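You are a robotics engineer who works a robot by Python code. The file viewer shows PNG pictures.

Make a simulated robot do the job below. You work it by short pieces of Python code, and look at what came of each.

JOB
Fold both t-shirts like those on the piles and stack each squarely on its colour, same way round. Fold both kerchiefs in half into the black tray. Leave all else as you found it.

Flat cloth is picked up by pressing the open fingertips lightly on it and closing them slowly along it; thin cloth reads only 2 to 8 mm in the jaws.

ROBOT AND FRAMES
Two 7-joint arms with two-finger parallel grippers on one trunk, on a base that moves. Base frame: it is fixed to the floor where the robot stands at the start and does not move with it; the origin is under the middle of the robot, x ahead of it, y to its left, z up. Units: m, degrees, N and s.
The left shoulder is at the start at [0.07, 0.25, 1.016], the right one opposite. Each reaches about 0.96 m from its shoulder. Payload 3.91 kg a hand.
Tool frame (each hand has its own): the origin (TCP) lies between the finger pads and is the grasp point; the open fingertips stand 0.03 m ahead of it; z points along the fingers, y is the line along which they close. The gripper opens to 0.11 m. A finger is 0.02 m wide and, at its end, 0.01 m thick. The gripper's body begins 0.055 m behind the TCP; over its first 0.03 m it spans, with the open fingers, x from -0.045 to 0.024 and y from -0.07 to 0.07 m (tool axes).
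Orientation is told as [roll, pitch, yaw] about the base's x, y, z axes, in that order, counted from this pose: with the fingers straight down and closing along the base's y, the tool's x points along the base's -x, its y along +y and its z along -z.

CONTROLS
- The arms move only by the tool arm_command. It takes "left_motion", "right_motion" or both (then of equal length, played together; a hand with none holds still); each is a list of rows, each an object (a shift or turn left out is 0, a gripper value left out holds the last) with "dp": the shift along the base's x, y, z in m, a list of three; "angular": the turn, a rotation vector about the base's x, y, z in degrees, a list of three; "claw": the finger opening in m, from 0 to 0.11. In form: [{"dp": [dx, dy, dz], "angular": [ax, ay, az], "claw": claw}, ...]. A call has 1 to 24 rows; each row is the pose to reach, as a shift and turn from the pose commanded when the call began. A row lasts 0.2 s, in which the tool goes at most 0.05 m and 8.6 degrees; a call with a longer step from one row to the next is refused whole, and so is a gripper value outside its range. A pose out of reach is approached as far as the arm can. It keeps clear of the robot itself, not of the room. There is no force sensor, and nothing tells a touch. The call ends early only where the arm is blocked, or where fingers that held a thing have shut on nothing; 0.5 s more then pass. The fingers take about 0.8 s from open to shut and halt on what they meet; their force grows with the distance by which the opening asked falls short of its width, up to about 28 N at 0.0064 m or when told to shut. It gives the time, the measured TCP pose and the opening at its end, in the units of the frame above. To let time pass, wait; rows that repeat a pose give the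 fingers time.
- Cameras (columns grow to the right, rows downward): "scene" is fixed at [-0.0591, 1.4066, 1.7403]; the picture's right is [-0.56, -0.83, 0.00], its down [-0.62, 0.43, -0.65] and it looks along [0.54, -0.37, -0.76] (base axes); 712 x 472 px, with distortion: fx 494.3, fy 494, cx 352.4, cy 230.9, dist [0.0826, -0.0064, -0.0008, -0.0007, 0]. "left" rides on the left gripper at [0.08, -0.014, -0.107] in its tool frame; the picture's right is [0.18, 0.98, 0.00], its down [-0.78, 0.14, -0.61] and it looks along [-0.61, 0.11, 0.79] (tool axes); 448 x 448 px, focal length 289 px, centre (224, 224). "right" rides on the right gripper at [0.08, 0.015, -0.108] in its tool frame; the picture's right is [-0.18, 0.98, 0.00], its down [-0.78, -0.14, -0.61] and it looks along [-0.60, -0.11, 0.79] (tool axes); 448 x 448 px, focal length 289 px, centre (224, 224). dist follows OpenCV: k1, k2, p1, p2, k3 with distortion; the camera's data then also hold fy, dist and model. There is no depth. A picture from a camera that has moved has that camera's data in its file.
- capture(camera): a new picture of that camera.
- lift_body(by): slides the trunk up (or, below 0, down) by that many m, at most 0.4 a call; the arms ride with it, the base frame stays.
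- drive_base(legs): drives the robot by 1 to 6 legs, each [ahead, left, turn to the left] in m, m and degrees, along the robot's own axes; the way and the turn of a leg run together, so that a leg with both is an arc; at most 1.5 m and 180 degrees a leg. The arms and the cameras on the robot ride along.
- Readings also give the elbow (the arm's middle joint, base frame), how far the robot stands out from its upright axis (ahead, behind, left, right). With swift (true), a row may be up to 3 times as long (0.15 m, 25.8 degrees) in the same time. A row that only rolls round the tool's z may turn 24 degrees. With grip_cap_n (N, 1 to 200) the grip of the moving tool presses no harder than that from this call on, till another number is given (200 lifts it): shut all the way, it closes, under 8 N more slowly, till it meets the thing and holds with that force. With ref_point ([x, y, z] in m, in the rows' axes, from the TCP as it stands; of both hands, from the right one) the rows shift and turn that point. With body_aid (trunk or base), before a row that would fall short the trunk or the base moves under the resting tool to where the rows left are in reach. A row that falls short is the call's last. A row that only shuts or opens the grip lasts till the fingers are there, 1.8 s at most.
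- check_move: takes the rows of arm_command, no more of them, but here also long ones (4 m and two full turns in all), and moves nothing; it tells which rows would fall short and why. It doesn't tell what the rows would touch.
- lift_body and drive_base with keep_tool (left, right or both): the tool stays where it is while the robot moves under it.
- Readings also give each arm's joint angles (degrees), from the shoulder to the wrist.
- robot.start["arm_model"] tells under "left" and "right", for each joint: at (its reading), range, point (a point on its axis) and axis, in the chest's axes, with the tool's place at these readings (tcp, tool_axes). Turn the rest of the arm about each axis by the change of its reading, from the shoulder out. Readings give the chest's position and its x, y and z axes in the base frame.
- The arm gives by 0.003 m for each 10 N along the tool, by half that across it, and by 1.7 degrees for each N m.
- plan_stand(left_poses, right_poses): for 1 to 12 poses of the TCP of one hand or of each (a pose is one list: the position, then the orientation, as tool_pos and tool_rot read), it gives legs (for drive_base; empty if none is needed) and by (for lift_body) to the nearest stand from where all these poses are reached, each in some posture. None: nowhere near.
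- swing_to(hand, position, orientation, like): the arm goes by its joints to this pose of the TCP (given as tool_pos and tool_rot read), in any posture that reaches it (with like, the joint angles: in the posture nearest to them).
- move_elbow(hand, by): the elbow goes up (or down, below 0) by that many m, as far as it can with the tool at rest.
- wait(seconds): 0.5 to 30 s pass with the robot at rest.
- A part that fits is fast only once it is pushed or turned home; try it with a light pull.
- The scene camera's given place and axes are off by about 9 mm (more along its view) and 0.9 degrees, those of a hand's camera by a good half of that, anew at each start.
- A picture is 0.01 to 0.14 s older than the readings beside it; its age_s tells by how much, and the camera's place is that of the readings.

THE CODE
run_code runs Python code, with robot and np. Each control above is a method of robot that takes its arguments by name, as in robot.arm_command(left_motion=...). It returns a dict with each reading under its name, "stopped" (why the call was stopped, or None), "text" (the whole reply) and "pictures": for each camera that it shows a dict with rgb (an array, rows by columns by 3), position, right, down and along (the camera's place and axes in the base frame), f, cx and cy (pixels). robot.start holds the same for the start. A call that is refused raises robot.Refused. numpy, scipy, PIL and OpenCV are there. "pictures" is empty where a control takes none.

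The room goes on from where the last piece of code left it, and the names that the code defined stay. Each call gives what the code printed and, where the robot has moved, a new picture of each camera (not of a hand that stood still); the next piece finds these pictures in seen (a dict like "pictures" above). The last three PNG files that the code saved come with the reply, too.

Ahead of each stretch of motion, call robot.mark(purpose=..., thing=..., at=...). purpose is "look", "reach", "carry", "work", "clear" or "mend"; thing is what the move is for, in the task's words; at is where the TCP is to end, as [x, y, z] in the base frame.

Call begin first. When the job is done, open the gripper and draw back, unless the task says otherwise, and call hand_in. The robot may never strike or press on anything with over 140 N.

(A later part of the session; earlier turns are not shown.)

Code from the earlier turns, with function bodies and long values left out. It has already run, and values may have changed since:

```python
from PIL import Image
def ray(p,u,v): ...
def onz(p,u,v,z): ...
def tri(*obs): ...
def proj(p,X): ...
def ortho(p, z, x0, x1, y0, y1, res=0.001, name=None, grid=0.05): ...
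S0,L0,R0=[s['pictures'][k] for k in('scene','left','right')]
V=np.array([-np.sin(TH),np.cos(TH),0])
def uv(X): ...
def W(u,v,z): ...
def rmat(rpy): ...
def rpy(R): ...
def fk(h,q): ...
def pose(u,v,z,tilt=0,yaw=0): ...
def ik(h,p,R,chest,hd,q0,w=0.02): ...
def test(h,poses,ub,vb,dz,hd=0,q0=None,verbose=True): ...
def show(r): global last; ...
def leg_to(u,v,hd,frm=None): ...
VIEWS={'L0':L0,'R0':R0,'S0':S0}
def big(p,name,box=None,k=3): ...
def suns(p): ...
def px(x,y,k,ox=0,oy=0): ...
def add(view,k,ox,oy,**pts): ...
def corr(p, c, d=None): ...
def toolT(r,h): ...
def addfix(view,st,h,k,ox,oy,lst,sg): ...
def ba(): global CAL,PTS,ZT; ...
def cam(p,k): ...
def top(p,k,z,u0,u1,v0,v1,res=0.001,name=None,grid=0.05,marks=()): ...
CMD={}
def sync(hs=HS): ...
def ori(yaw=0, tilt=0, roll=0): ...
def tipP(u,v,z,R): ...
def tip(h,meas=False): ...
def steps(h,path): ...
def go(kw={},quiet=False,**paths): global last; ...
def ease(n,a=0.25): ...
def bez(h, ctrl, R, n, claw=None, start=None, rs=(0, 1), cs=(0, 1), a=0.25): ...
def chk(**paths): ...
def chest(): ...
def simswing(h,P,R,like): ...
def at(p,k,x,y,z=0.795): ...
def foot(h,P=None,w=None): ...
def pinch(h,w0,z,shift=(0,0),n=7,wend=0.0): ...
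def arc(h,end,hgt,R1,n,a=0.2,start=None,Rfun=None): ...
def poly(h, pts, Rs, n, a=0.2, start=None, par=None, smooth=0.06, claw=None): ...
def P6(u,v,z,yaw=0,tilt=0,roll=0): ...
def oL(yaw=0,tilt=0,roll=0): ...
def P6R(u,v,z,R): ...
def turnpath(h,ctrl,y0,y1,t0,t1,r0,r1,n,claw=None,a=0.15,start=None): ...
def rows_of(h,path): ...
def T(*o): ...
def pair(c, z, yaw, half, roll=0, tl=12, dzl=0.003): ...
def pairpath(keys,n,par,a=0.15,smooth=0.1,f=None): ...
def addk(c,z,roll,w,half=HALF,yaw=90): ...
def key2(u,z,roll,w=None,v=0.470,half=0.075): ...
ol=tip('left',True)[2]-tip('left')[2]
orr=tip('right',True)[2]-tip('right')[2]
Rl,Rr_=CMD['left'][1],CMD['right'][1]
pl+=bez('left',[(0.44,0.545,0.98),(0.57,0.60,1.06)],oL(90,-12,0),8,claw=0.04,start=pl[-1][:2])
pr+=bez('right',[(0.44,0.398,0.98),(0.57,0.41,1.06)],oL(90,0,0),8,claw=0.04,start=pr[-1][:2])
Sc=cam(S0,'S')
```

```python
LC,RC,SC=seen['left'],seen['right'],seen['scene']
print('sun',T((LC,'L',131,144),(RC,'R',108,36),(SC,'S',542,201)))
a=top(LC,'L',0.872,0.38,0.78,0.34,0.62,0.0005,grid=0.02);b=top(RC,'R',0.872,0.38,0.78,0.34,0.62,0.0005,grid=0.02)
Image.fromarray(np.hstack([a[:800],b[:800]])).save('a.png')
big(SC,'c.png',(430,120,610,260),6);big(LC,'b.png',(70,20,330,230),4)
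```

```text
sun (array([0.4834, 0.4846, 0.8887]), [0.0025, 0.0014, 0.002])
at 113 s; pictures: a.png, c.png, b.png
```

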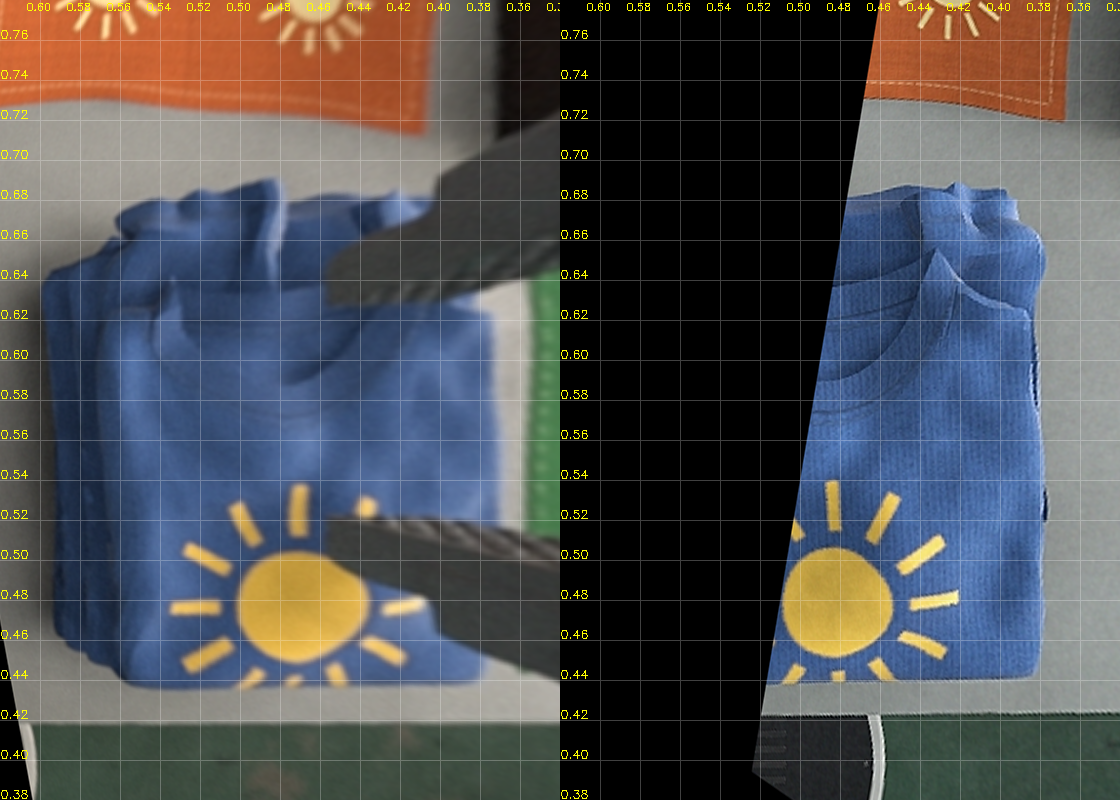

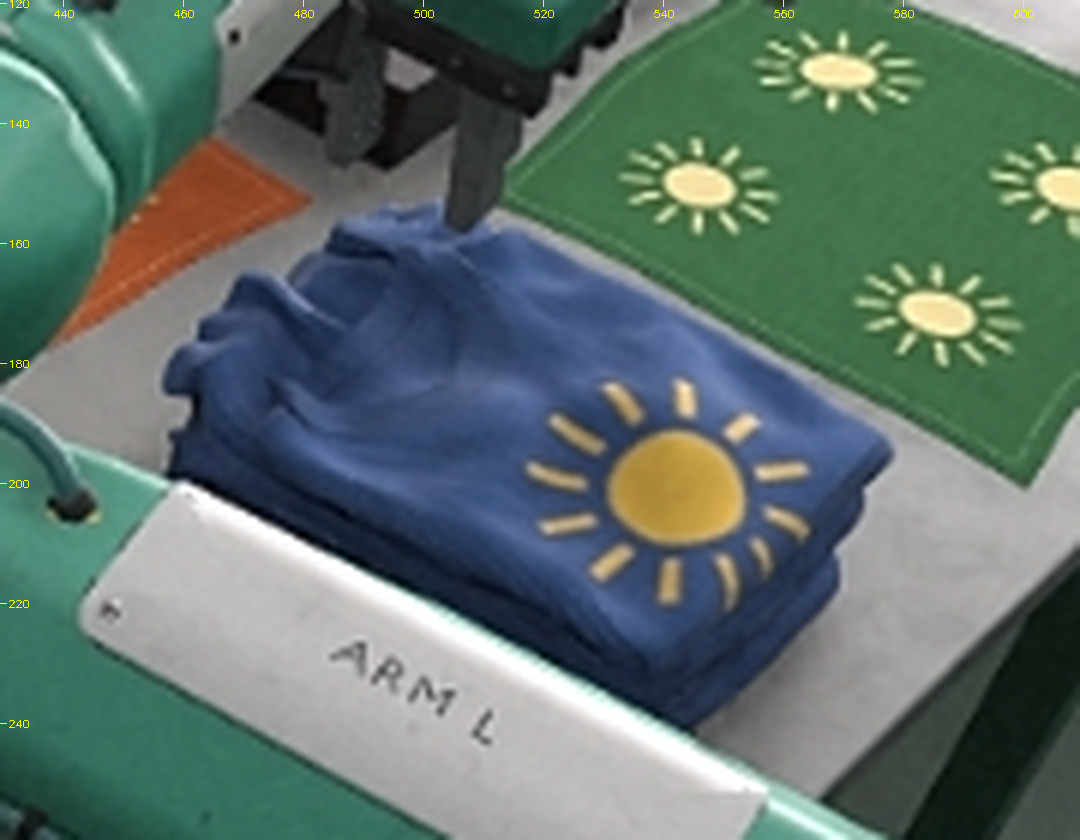

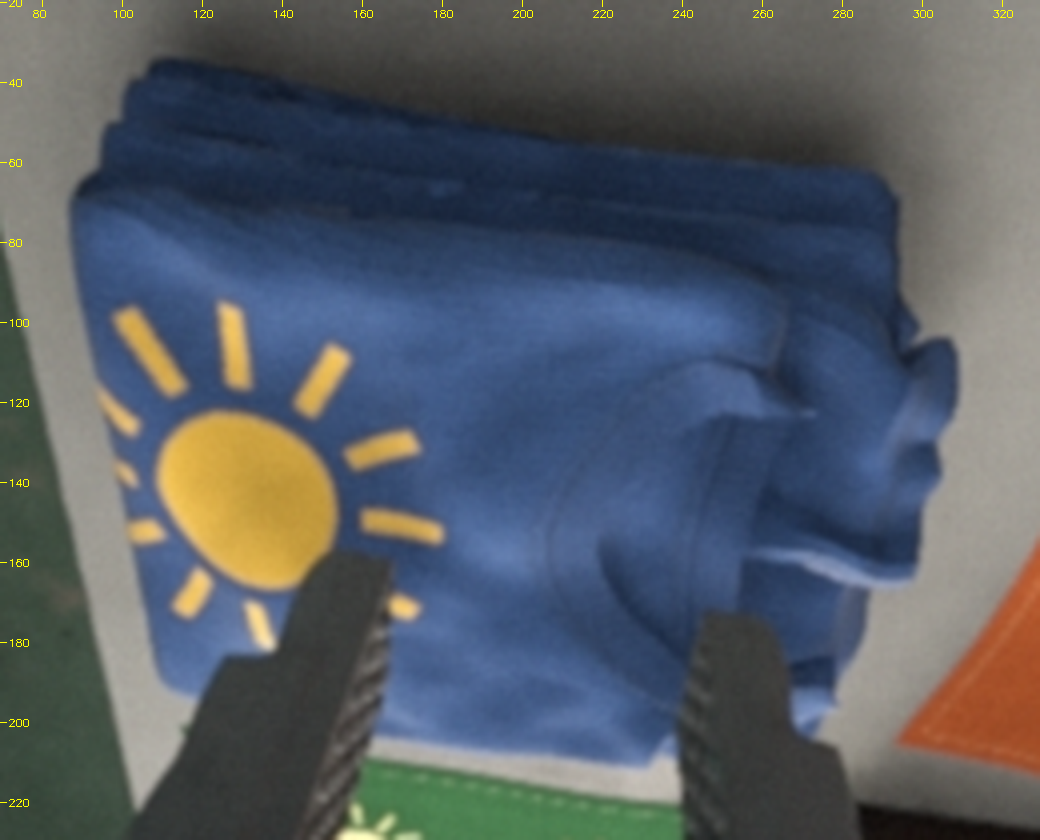

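```python
print('R shoulder',T((RC,'R',298,113),(LC,'L',231,209)),'R neck',T((RC,'R',298,60),(SC,'S',496,161)),'L neck',T((LC,'L',273,122),(SC,'S',475,183)))
robot.mark(purpose='mend',thing='blue t-shirt, collar short of the far end',at=list(W(0.625,0.55,0.90)))
pl=bez('left',[(0.625,0.553,0.99),(0.625,0.551,0.90)],oL(90,-12,0),7,claw=0.036)
pr=bez('right',[(0.625,0.402,0.99),(0.625,0.402,0.898)],oL(90,12,0),7,claw=0.036)
if chk(left=pl,right=pr): r=go(left=pl,right=pr)
LD=robot.capture(camera='left')['pictures']['left'];RD=robot.capture(camera='right')['pictures']['right']
a=top(LD,'L',0.874,0.54,0.72,0.44,0.62,0.0003,grid=0.02,marks=foot('left'));b=top(RD,'R',0.874,0.54,0.72,0.34,0.52,0.0003,grid=0.02,marks=foot('right'))
Image.fromarray(np.hstack([a[:600],b[:600]])).save('a.png')
```

```text
R shoulder (array([0.6366, 0.3859, 0.8809]), [0.0162, 0.0162]) R neck (array([0.6534, 0.4345, 0.8802]), [0.0002, 0.0002]) L neck (array([0.6403, 0.5373, 0.8758]), [0.0002, 0.0002])
left 7 max step [0.034 0.   ]
right 7 max step [0.033 2.286]
   every row is in reach
t 114.9 left tip [0.6246 0.5511 0.9   ] off [-0.4  0.1  0. ] rot [0.1, -11.9, -80.8] w 0.0357 [82.0, 5.7, -93.7, 80.1, 85.6, -72.6, -14.9]
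t 114.9 right tip [0.6243 0.4028 0.898 ] off [-0.7  0.8  0. ] rot [0.0, 11.8, -81.0] w 0.0357 [86.9, 54.6, -100.4, 100.0, -85.5, 69.2, -47.0]
at 115 s; pictures: scene, right, left, a.png
```

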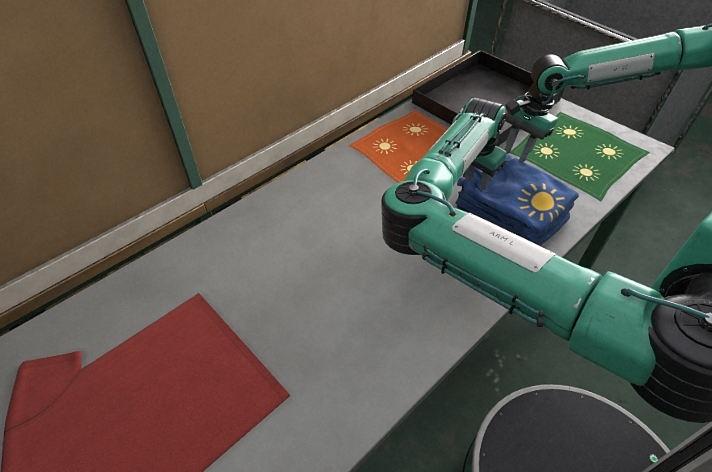

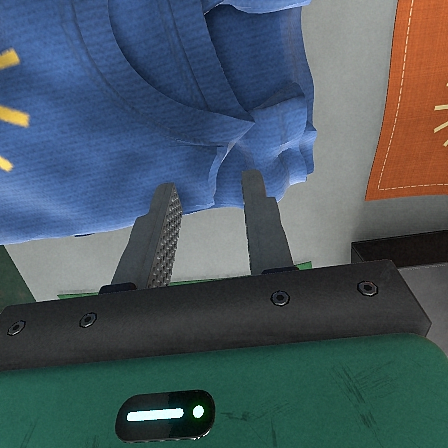

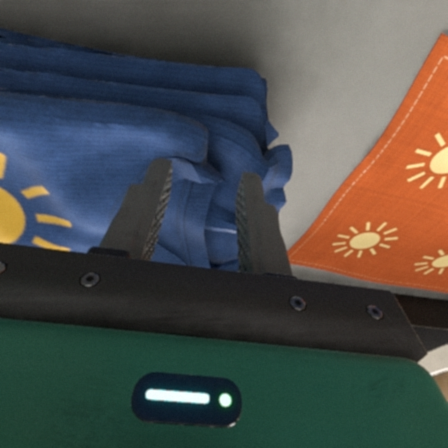

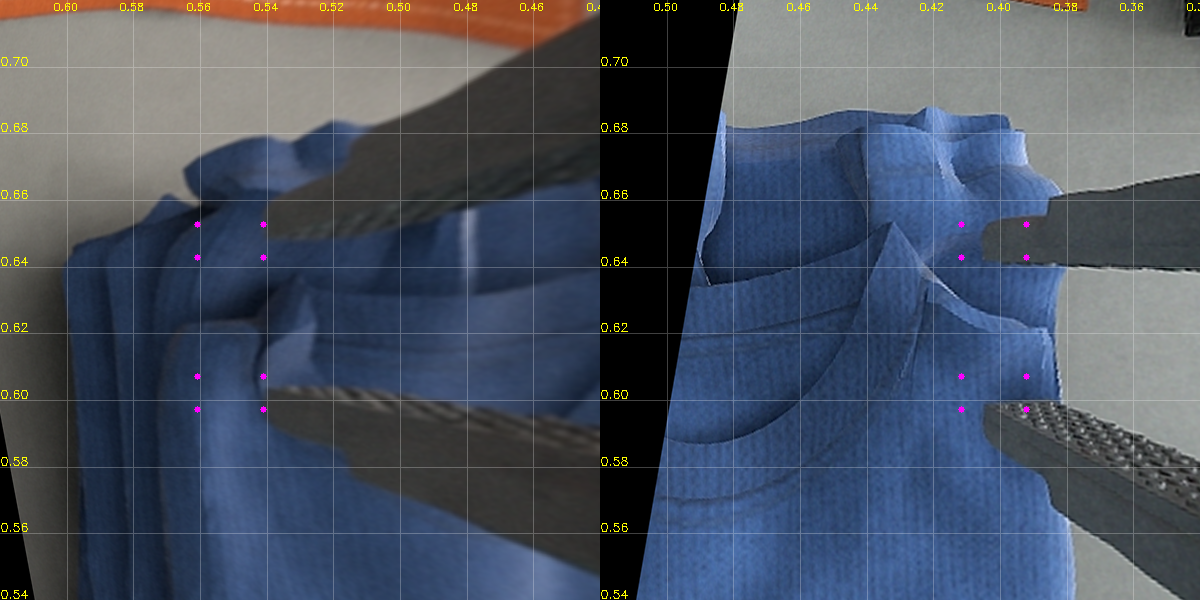

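```python
print(T((RD,'R',215,203),(RC,'R',298,113)),T((LD,'L',208,130),(LC,'L',266,92)))
pl=bez('left',[(0.618,0.552,0.8695)],CMD['left'][1],3);pr=bez('right',[(0.618,0.402,0.8675)],CMD['right'][1],3)
for i in range(1,6):
    w=0.036*(1-i/5);pl.append(tipP(0.618-0.0012*i,0.552,0.8695,CMD['left'][1])+(w,));pr.append(tipP(0.618-0.0012*i,0.402,0.8675,CMD['right'][1])+(w,))
r=go(left=pl+pl[-1:]*2,right=pr+pr[-1:]*2)
```

```text
(array([0.6347, 0.4185, 0.9676]), [0.0044, 0.0044]) (array([0.6221, 0.5713, 0.8823]), [0.0008, 0.0008])
t 117.0 left tip [0.6111 0.5521 0.8711] off [-0.9  0.1  1.6] rot [-0.1, -12.0, -80.8] w 0.0027 [80.0, 5.9, -95.7, 81.3, 83.8, -70.2, -13.6]
t 117.0 right tip [0.6118 0.4025 0.869 ] off [-0.2  0.5  1.5] rot [0.2, 11.9, -81.0] w 0.0048 [84.1, 55.3, -101.3, 101.1, -88.1, 66.2, -46.3]
at 117 s; pictures: scene, right, left
```

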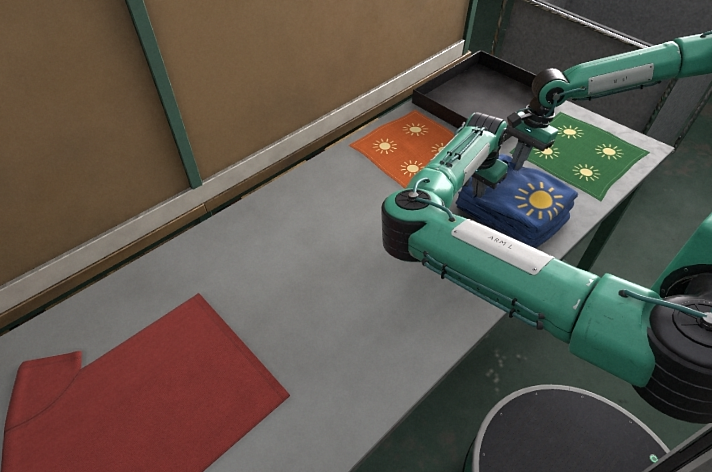

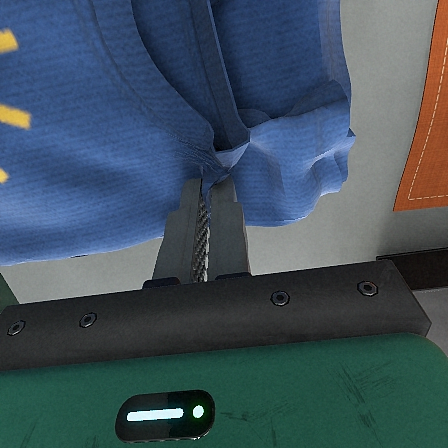

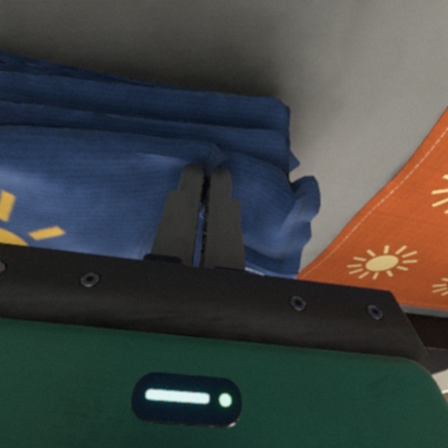

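```python
pl=bez('left',[(0.592,0.552,0.912)],oL(90,-12,5),4);pr=bez('right',[(0.592,0.401,0.910)],oL(90,12,5),4)
r=go(left=pl,right=pr)
sc=robot.capture(camera='scene')['pictures']['scene']
big(sc,'c.png',(430,120,610,260),6)
```

```text
t 118.3 left tip [0.5915 0.5525 0.9122] off [-0.5  0.5  0.2] rot [-5.0, -11.9, -81.0] w 0.0027 [81.8, 6.6, -92.1, 83.2, 89.8, -75.5, -14.3]
t 118.3 right tip [0.5914 0.4014 0.9106] off [-0.6  0.4  0.6] rot [-4.9, 12.1, -81.1] w 0.0031 [87.2, 56.7, -99.3, 103.1, -82.1, 73.8, -46.7]
at 118 s; pictures: scene, right, left, c.png
```

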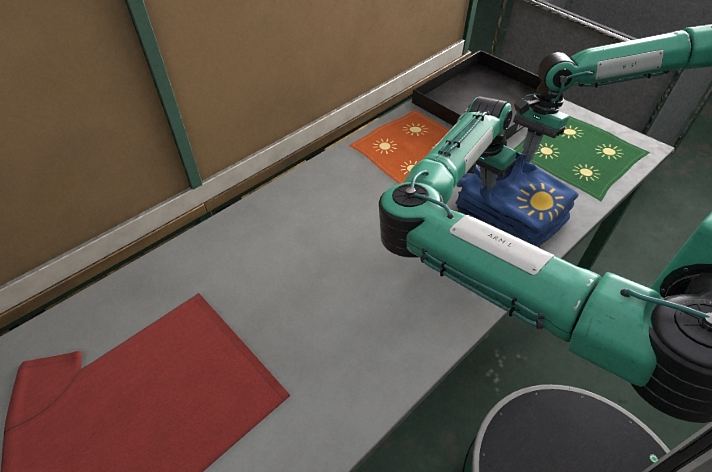

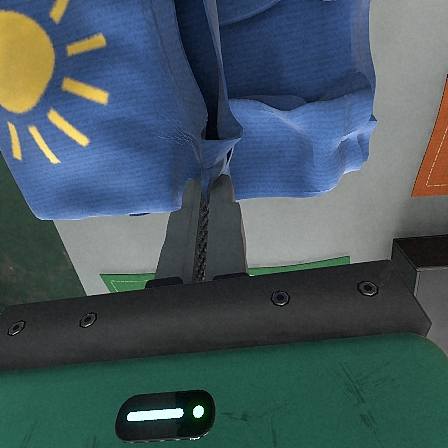

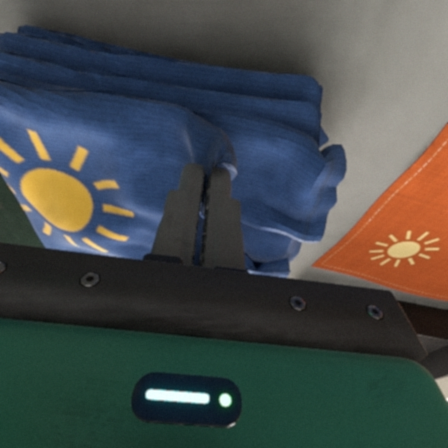

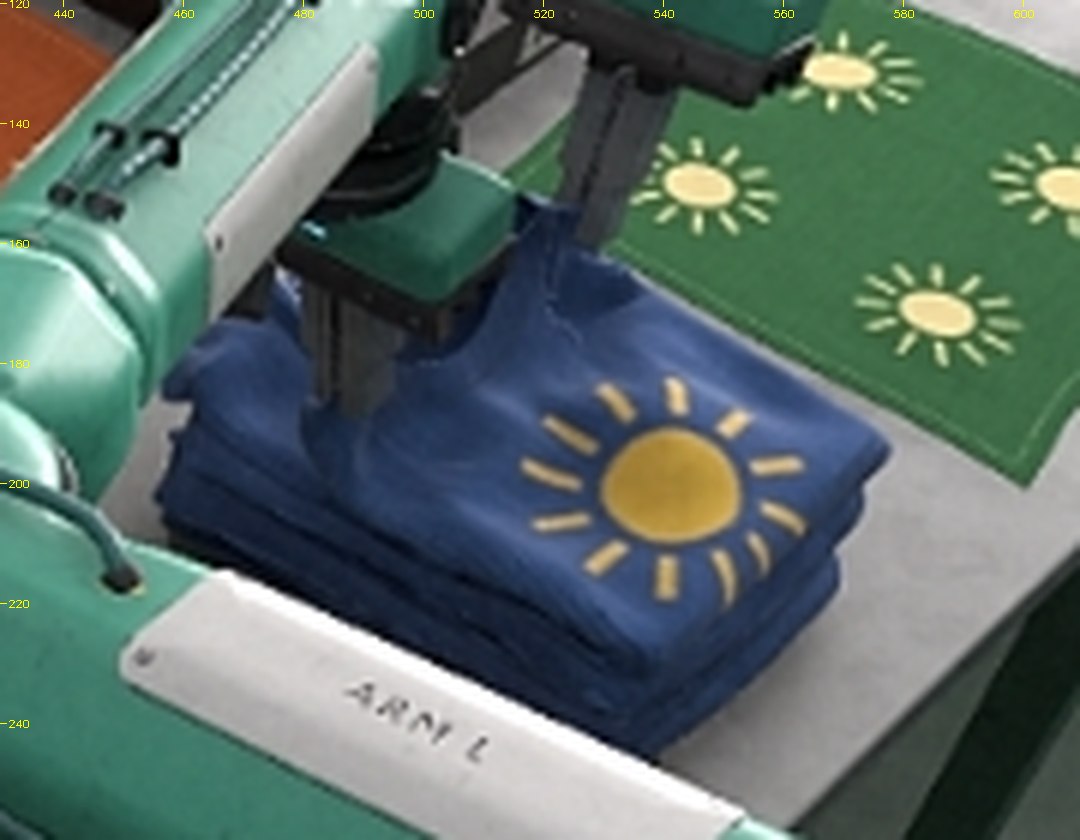

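```python
pl=poly('left',[(0.598,0.553,0.952),(0.638,0.553,0.882)],[oL(90,-12,10),oL(90,-12,25)],9,par=[0.4,1],smooth=0.08)
pr=poly('right',[(0.598,0.399,0.950),(0.638,0.399,0.880)],[oL(90,12,10),oL(90,12,25)],9,par=[0.4,1],smooth=0.08)
if chk(left=pl,right=pr): r=go(left=pl,right=pr)
sc=robot.capture(camera='scene')['pictures']['scene']
big(sc,'c.png',(430,120,610,260),6)
```

```text
left 9 max step [0.02  3.472]
right 9 max step [0.02  3.472]
   every row is in reach
t 121.0 left tip [0.6369 0.5532 0.8825] off [-1.1  0.2  0.5] rot [-24.7, -12.1, -81.0] w 0.0027 [76.6, -3.1, -87.7, 51.4, 104.3, -89.2, -39.0]
t 121.0 right tip [0.6372 0.3993 0.8799] off [-0.8  0.3 -0.1] rot [-24.9, 11.8, -81.0] w 0.0027 [83.6, 41.5, -100.3, 74.8, -68.3, 90.1, -62.2]
at 121 s; pictures: scene, right, left, c.png
```

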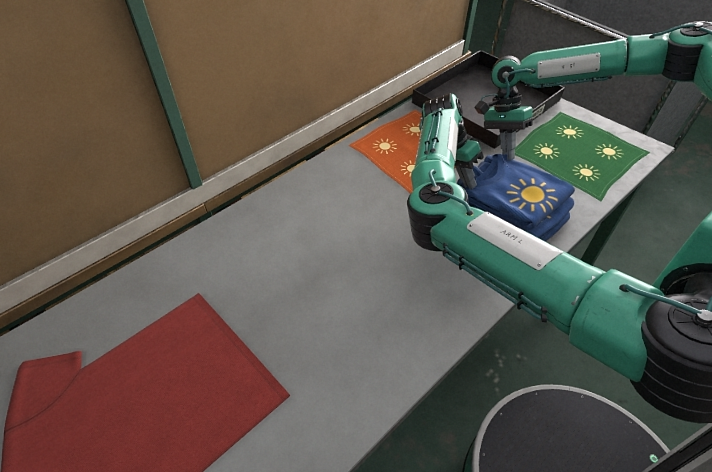

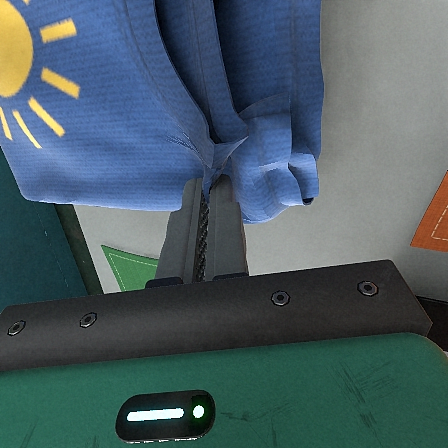

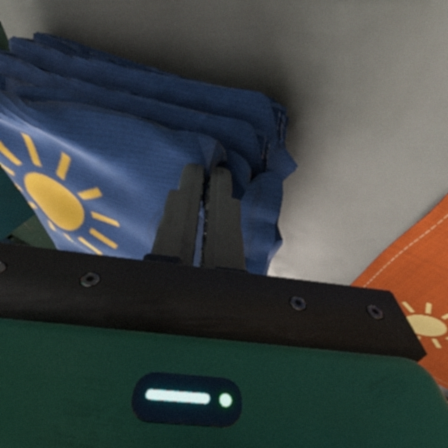

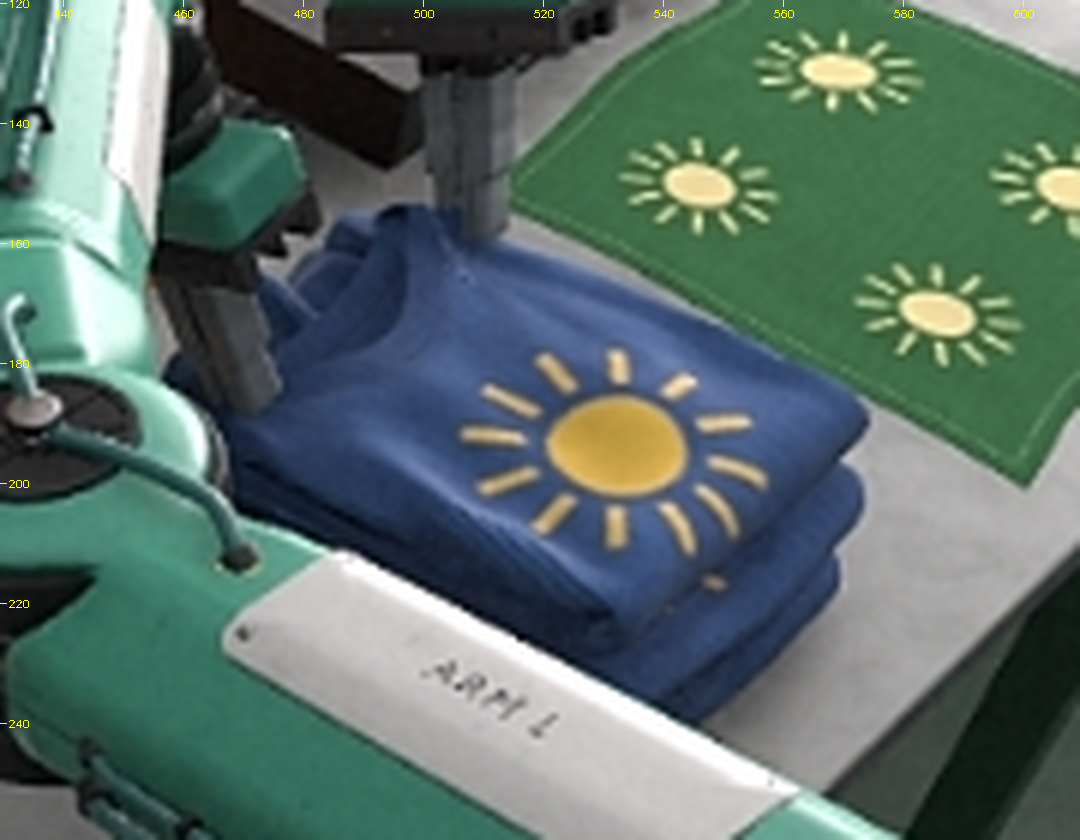

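```python
robot.mark(purpose='clear',thing='blue t-shirt on its pile',at=list(W(0.60,0.90,1.1)))
Rl,Rr_=CMD['left'][1],CMD['right'][1]
pl=[tipP(0.642,0.553,0.884,Rl)+(0.016,),tipP(0.648,0.553,0.889,Rl)+(0.032,),tipP(0.656,0.553,0.90,Rl)+(0.036,)]
pr=[tipP(0.642,0.399,0.882,Rr_)+(0.016,),tipP(0.648,0.399,0.887,Rr_)+(0.032,),tipP(0.656,0.399,0.898,Rr_)+(0.036,)]
pl+=bez('left',[(0.69,0.56,1.0),(0.55,0.92,1.08)],oL(90,0,0),13,claw=0.03,start=pl[-1][:2])
pr+=bez('right',[(0.69,0.40,1.0),(0.575,0.50,1.05)],oL(90,0,0),13,claw=0.03,start=pr[-1][:2])
if chk(left=pl,right=pr): r=go(left=pl,right=pr)
```

```text
left 16 max step [0.046 2.84 ]
right 16 max step [0.024 2.84 ]
   every row is in reach
t 125.4 left tip [0.5492 0.9198 1.0802] off [-0.8 -0.2  0.2] rot [0.1, 0.0, -80.9] w 0.0303 [97.5, 53.4, -85.1, 116.2, 98.5, -97.6, -26.0]
t 125.4 right tip [0.5745 0.4997 1.0501] off [-0.5 -0.3  0.1] rot [0.0, 0.0, -80.7] w 0.0296 [103.5, 43.5, -98.0, 110.9, -80.6, 87.7, -24.2]
at 125 s; pictures: scene, right, left
```

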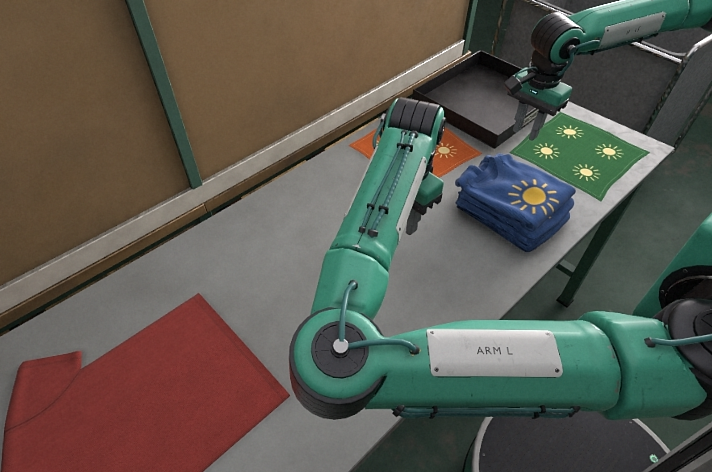

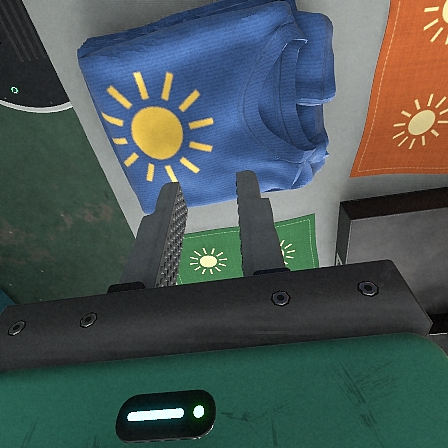

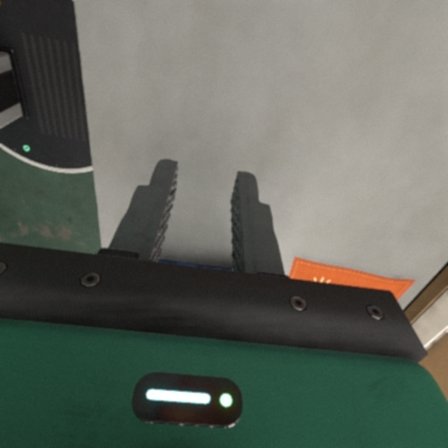

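```python
RE,SE=seen['right'],seen['scene']
print('sun',T((RE,'R',157,133),(SE,'S',534,196)))
a=top(RE,'R',0.875,0.38,0.78,0.34,0.62,0.0005,grid=0.02,name='a.png')
big(SE,'c.png',(430,120,610,270),6);big(RE,'b.png',(60,0,350,230),4)
```

```text
sun (array([0.5084, 0.483 , 0.8871]), [0.0001, 0.0001])
at 125 s; pictures: a.png, c.png, b.png
```

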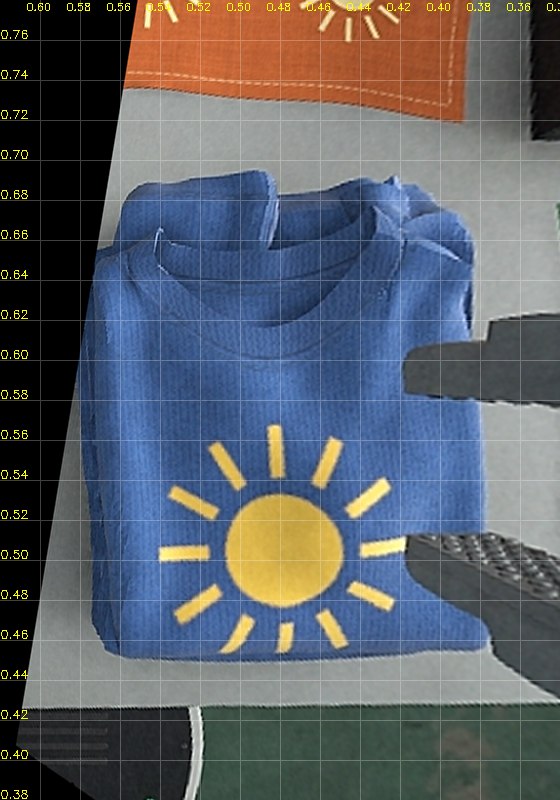

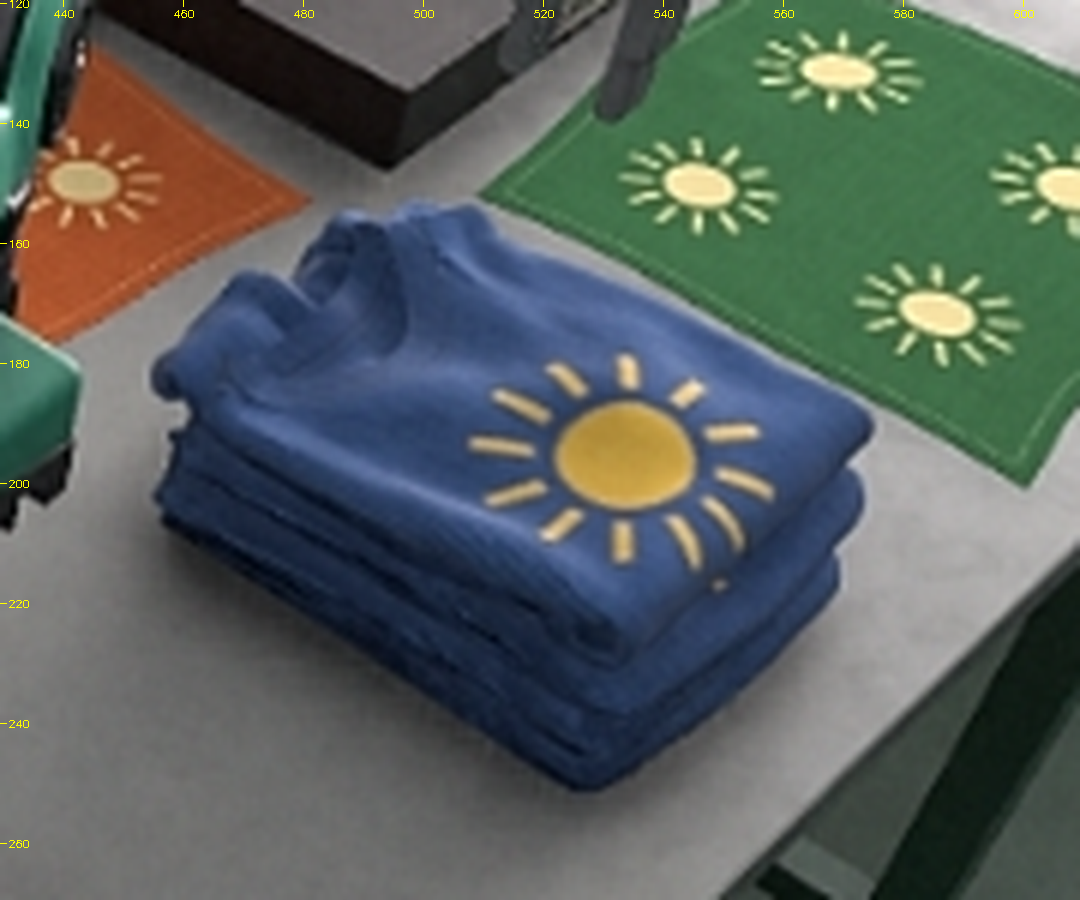

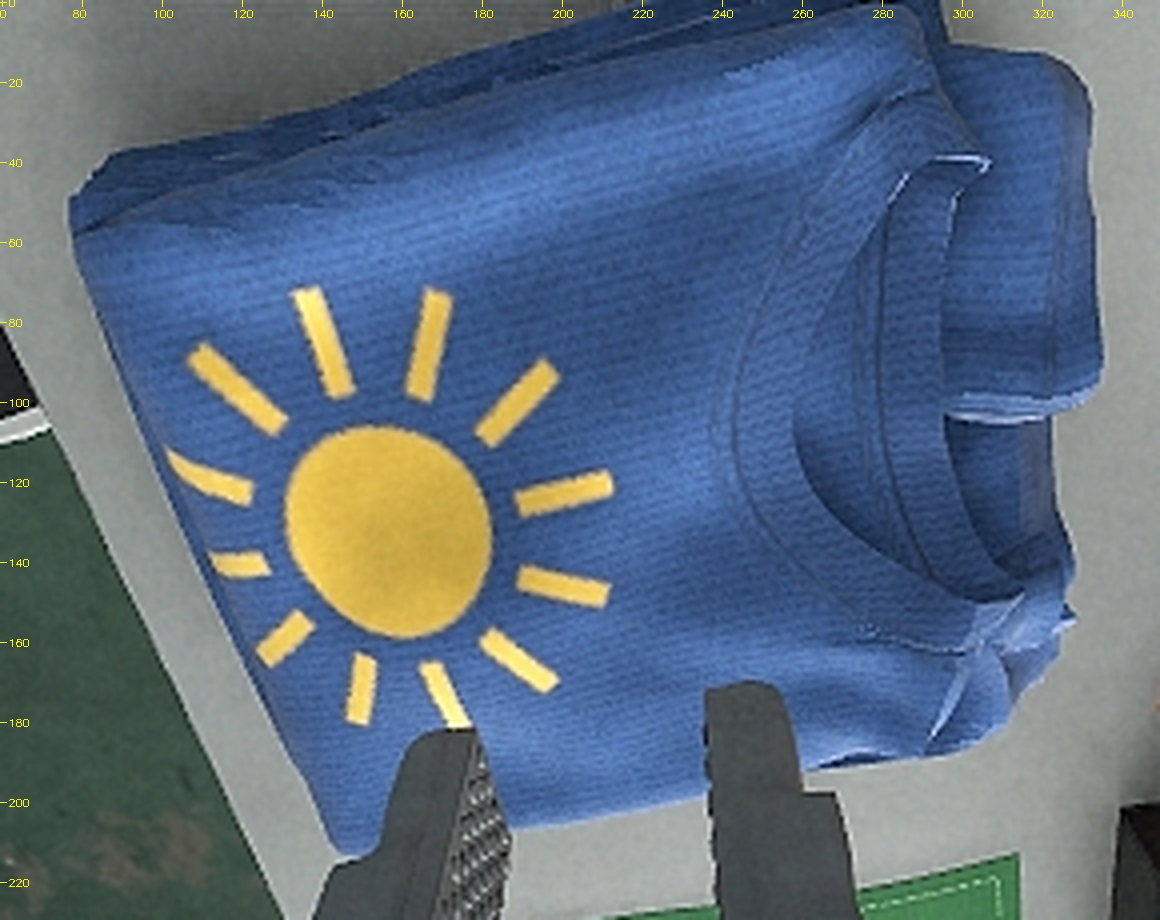

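```python
robot.mark(purpose='reach',thing='red t-shirt',at=list(W(0.96,1.55,0.83)))
l1=leg_to(0.05,1.15,0);w1=W(0.05,1.15,0);l2=leg_to(0.20,1.39,0,frm=[w1[0],w1[1],9.0])
show(robot.drive_base(legs=[l1,l2]));sync()
VIEWS['L10']=robot.capture(camera='left')['pictures']['left'];VIEWS['R10']=robot.capture(camera='right')['pictures']['right']
Image.fromarray(np.hstack([VIEWS['L10']['rgb'],VIEWS['R10']['rgb']])).save('a.png')
pl=bez('left',[(0.63,1.93,1.15)],oL(90,22,0),9)
if chk(left=pl):
    robot.mark(purpose='look',thing='red pile',at=list(W(0.63,1.92,1.18)))
    r=go(left=pl)
```

```text
t 130.1 stopped None
  left [0.7101 1.617  1.1097] [0.1, 0.0, -80.5] w 0.0303 [97.4, 53.5, -85.2, 116.2, 98.5, -97.6, -26.0]
  right [0.7382 1.197  1.0798] [-0.1, -0.1, -80.3] w 0.0296 [103.5, 43.4, -98.0, 110.8, -80.6, 87.7, -24.2]
  base [0.1998 1.3738] 9.0 chest z 1.2148
left 9 max step [0.047 3.26 ]
   every row is in reach
t 133.0 left tip [0.6291 1.9295 1.1502] off [-0.9 -0.5  0.2] rot [0.0, 22.0, -80.8] w 0.0303 [144.2, 84.0, -124.6, 116.4, 82.8, -115.7, -64.4]
at 133 s; pictures: scene, right, left, a.png
```

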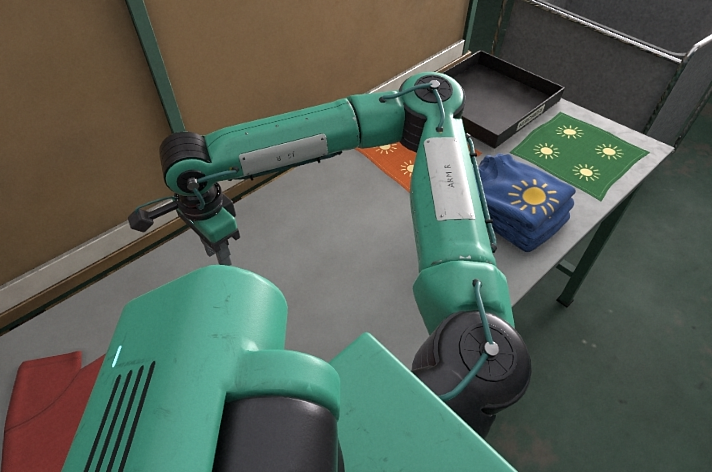

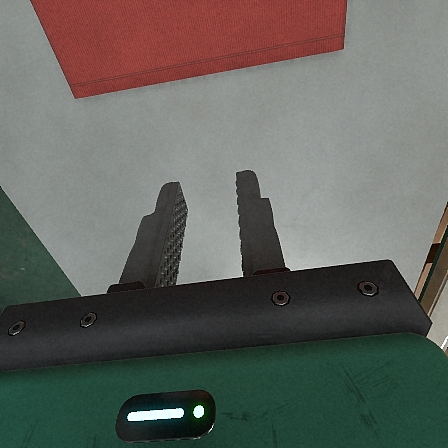

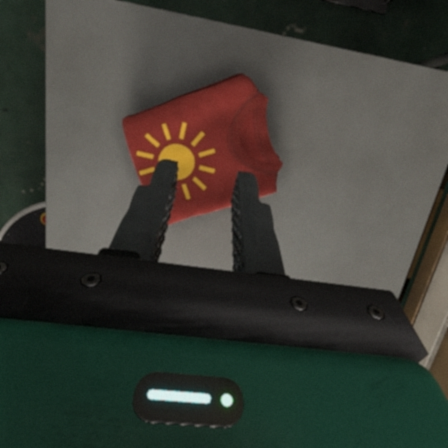

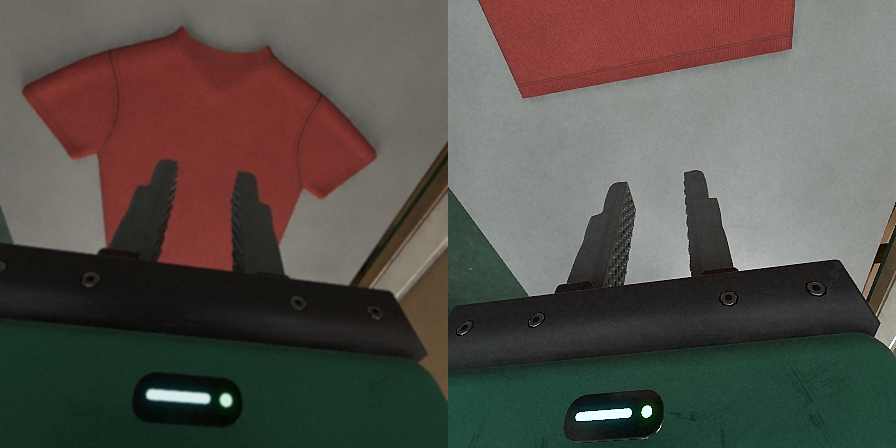

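```python
VIEWS['L11']=seen['left']
top(VIEWS['L11'],'L',0.845,0.40,0.82,1.75,2.15,0.0005,grid=0.02,name='a.png')
top(VIEWS['L10'],'L',0.80,0.42,1.02,1.2,1.7,0.0007,grid=0.05,name='b.png')
big(VIEWS['L11'],'c.png',(100,50,310,240),5)
print(at(VIEWS['R10'],'R',75.5,98,0.798),at(VIEWS['R10'],'R',343.5,48.5,0.798))
print('table end',at(VIEWS['L11'],'L',126,0,0.795),at(VIEWS['L11'],'L',447,71,0.795),at(VIEWS['L11'],'L',46,100,0.795))
print(uv(cam(VIEWS['L11'],'L')['position']))
```

```text
[0.5578 1.2101 0.798 ] [0.8891 1.2131 0.798 ]
table end [0.4859 2.1237 0.795 ] [1.0133 2.1235 0.795 ] [0.3737 1.9656 0.795 ]
[0.6248 1.9512 1.3064]
at 133 s; pictures: a.png, b.png, c.png
```

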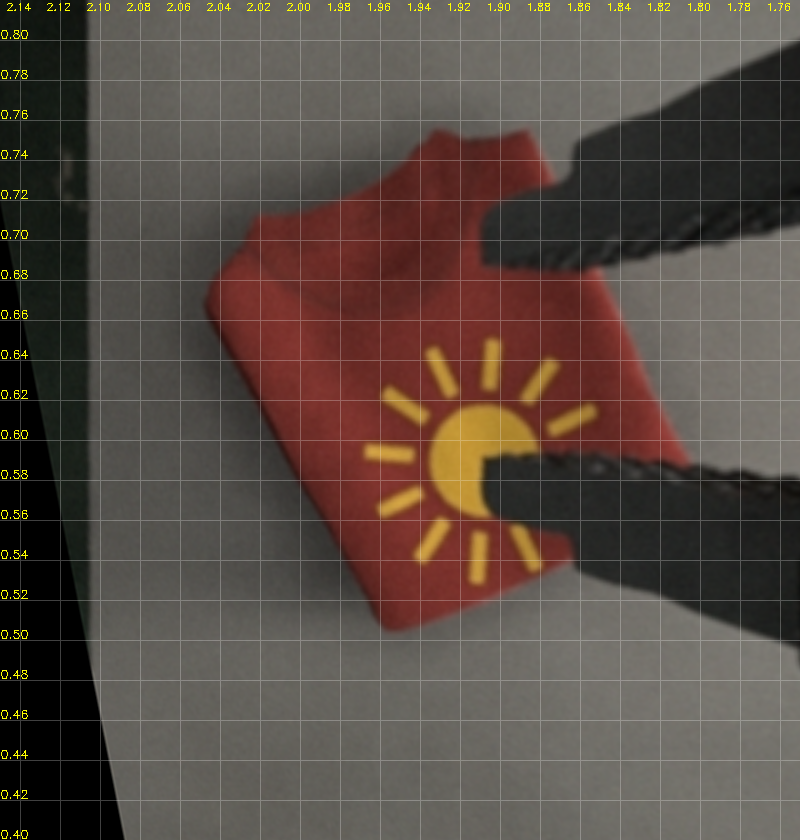

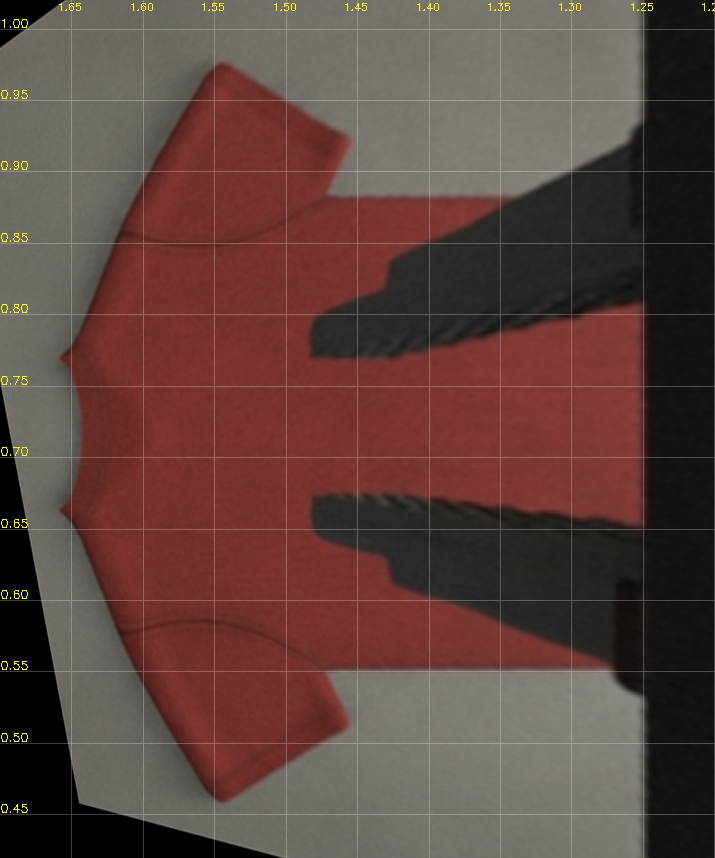

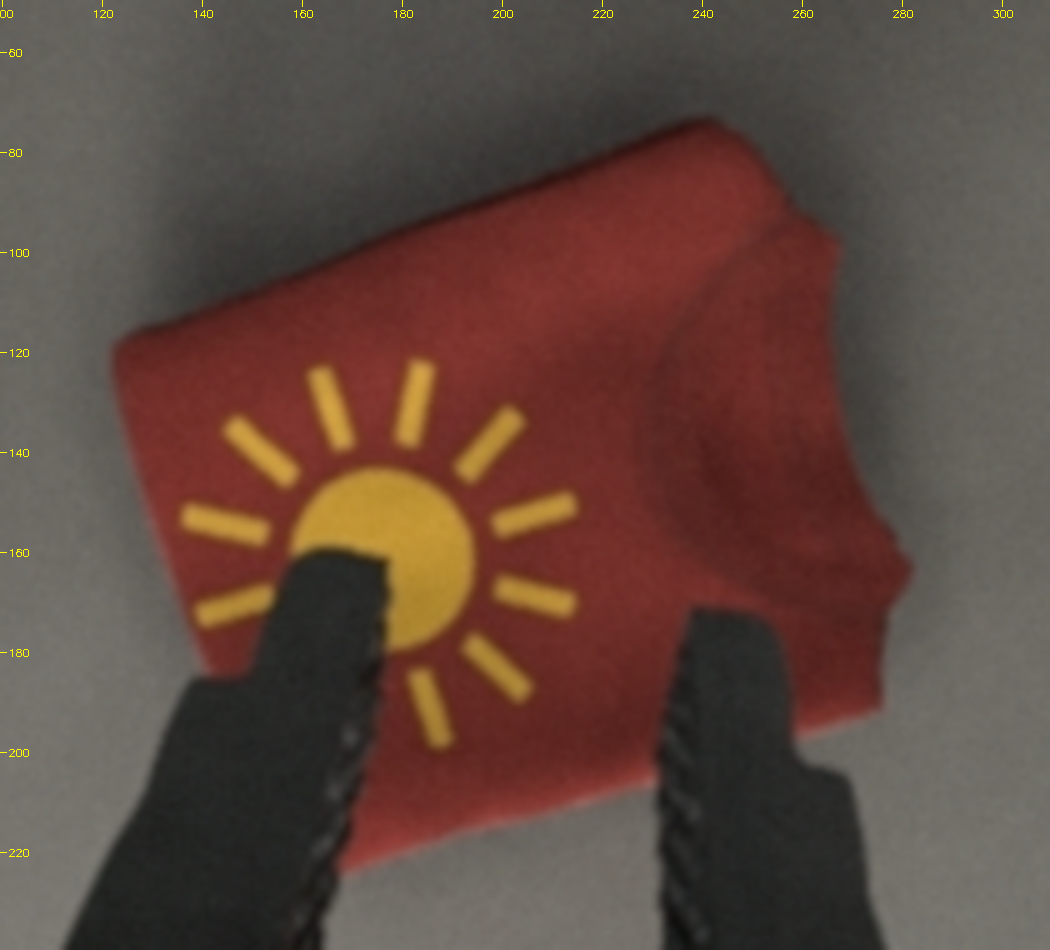

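```python
O=oL(90,0,2)
pl=bez('left',[(0.80,1.70,1.08),(0.95,1.541,0.92),(0.95,1.541,0.83)],O,18,claw=0.03)
pr=bez('right',[(0.87,1.226,0.98),(0.87,1.226,0.83)],O,18,claw=0.026)
def ext(pts): return [tipP(u,v,z,oL(90,0,r)) for u,v,z,r in pts]
l2=pl[1::2]+ext([(0.95,1.541,0.80,2),(0.81,1.541,0.925,-15),(0.694,1.541,0.818,-40),(0.64,1.541,0.83,-30),(0.53,1.541,0.86,-10),(0.485,1.541,0.80,-2),(0.53,1.541,0.85,3),(0.626,1.541,0.925,15),(0.745,1.541,0.825,40),(0.79,1.541,0.83,30)])
r2=pr[1::2]+ext([(0.87,1.226,0.80,2),(0.814,1.226,0.84,-15),(0.782,1.226,0.81,-40),(0.73,1.226,0.82,-30),(0.62,1.226,0.86,-10),(0.575,1.226,0.80,-2),(0.6,1.226,0.82,3),(0.632,1.226,0.84,15),(0.665,1.226,0.81,40),(0.71,1.226,0.83,30)])
if chk(left=l2,right=r2) and chk(left=pl,right=pr):
    robot.mark(purpose='reach',thing='red t-shirt, far sleeve and hem corner',at=list(W(0.95,1.541,0.83)))
    r=go(left=pl,right=pr)
```

```text
left 19 max step [ 0.194 25.   ]
right 19 max step [ 0.109 25.   ]
   left hand would fall short: row 14 (row 14: joint 4 at its end (1 is at the shoulder); short by 0.013 m and 2.0 degrees; another posture of the arm reaches the last pose; with body_aid the robot looks for a place from which the rows are in reach)
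at 133 s; pictures: scene
```

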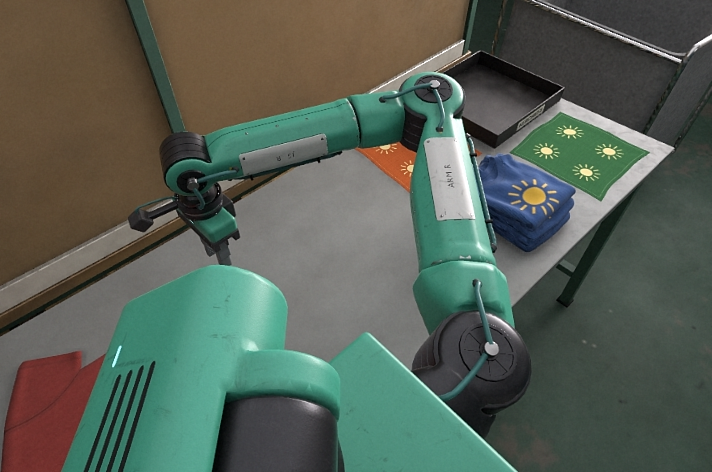

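```python
if chk(left=pl,right=pr):
    robot.mark(purpose='reach',thing='red t-shirt, far sleeve and hem corner',at=list(W(0.95,1.541,0.83)))
    r=go(left=pl,right=pr)
def both(zl,zr,cl,cr,half=0.09,name='a.png',PL=None,PR=None):
    L_=robot.capture(camera='left')['pictures']['left'];R_=robot.capture(camera='right')['pictures']['right']
    a=top(L_,'L',zl,cl[0]-half,cl[0]+half,cl[1]-half,cl[1]+half,half/300,grid=0.02,marks=foot('left',PL));b=top(R_,'R',zr,cr[0]-half,cr[0]+half,cr[1]-half,cr[1]+half,half/300,grid=0.02,marks=foot('right',PR))
    Image.fromarray(np.hstack([a[:600],b[:600]])).save(name);return L_,R_
L12,R12=both(0.805,0.799,(0.93,1.54),(0.86,1.24))
```

```text
left 18 max step [0.045 1.636]
right 18 max step [0.02 0.15]
   every row is in reach
t 137.6 left tip [0.9499 1.5411 0.8307] off [-0.1  0.1  0.7] rot [-1.8, 0.3, -80.9] w 0.0303 [87.9, 16.6, -116.0, 54.1, 105.3, -68.9, -55.1]
t 137.6 right tip [0.8693 1.2245 0.83  ] off [-0.7 -1.5  0. ] rot [-2.1, 0.2, -81.1] w 0.0258 [83.6, 26.6, -104.4, 76.5, -90.0, 72.9, -39.5]
at 138 s; pictures: scene, right, left, a.png
```

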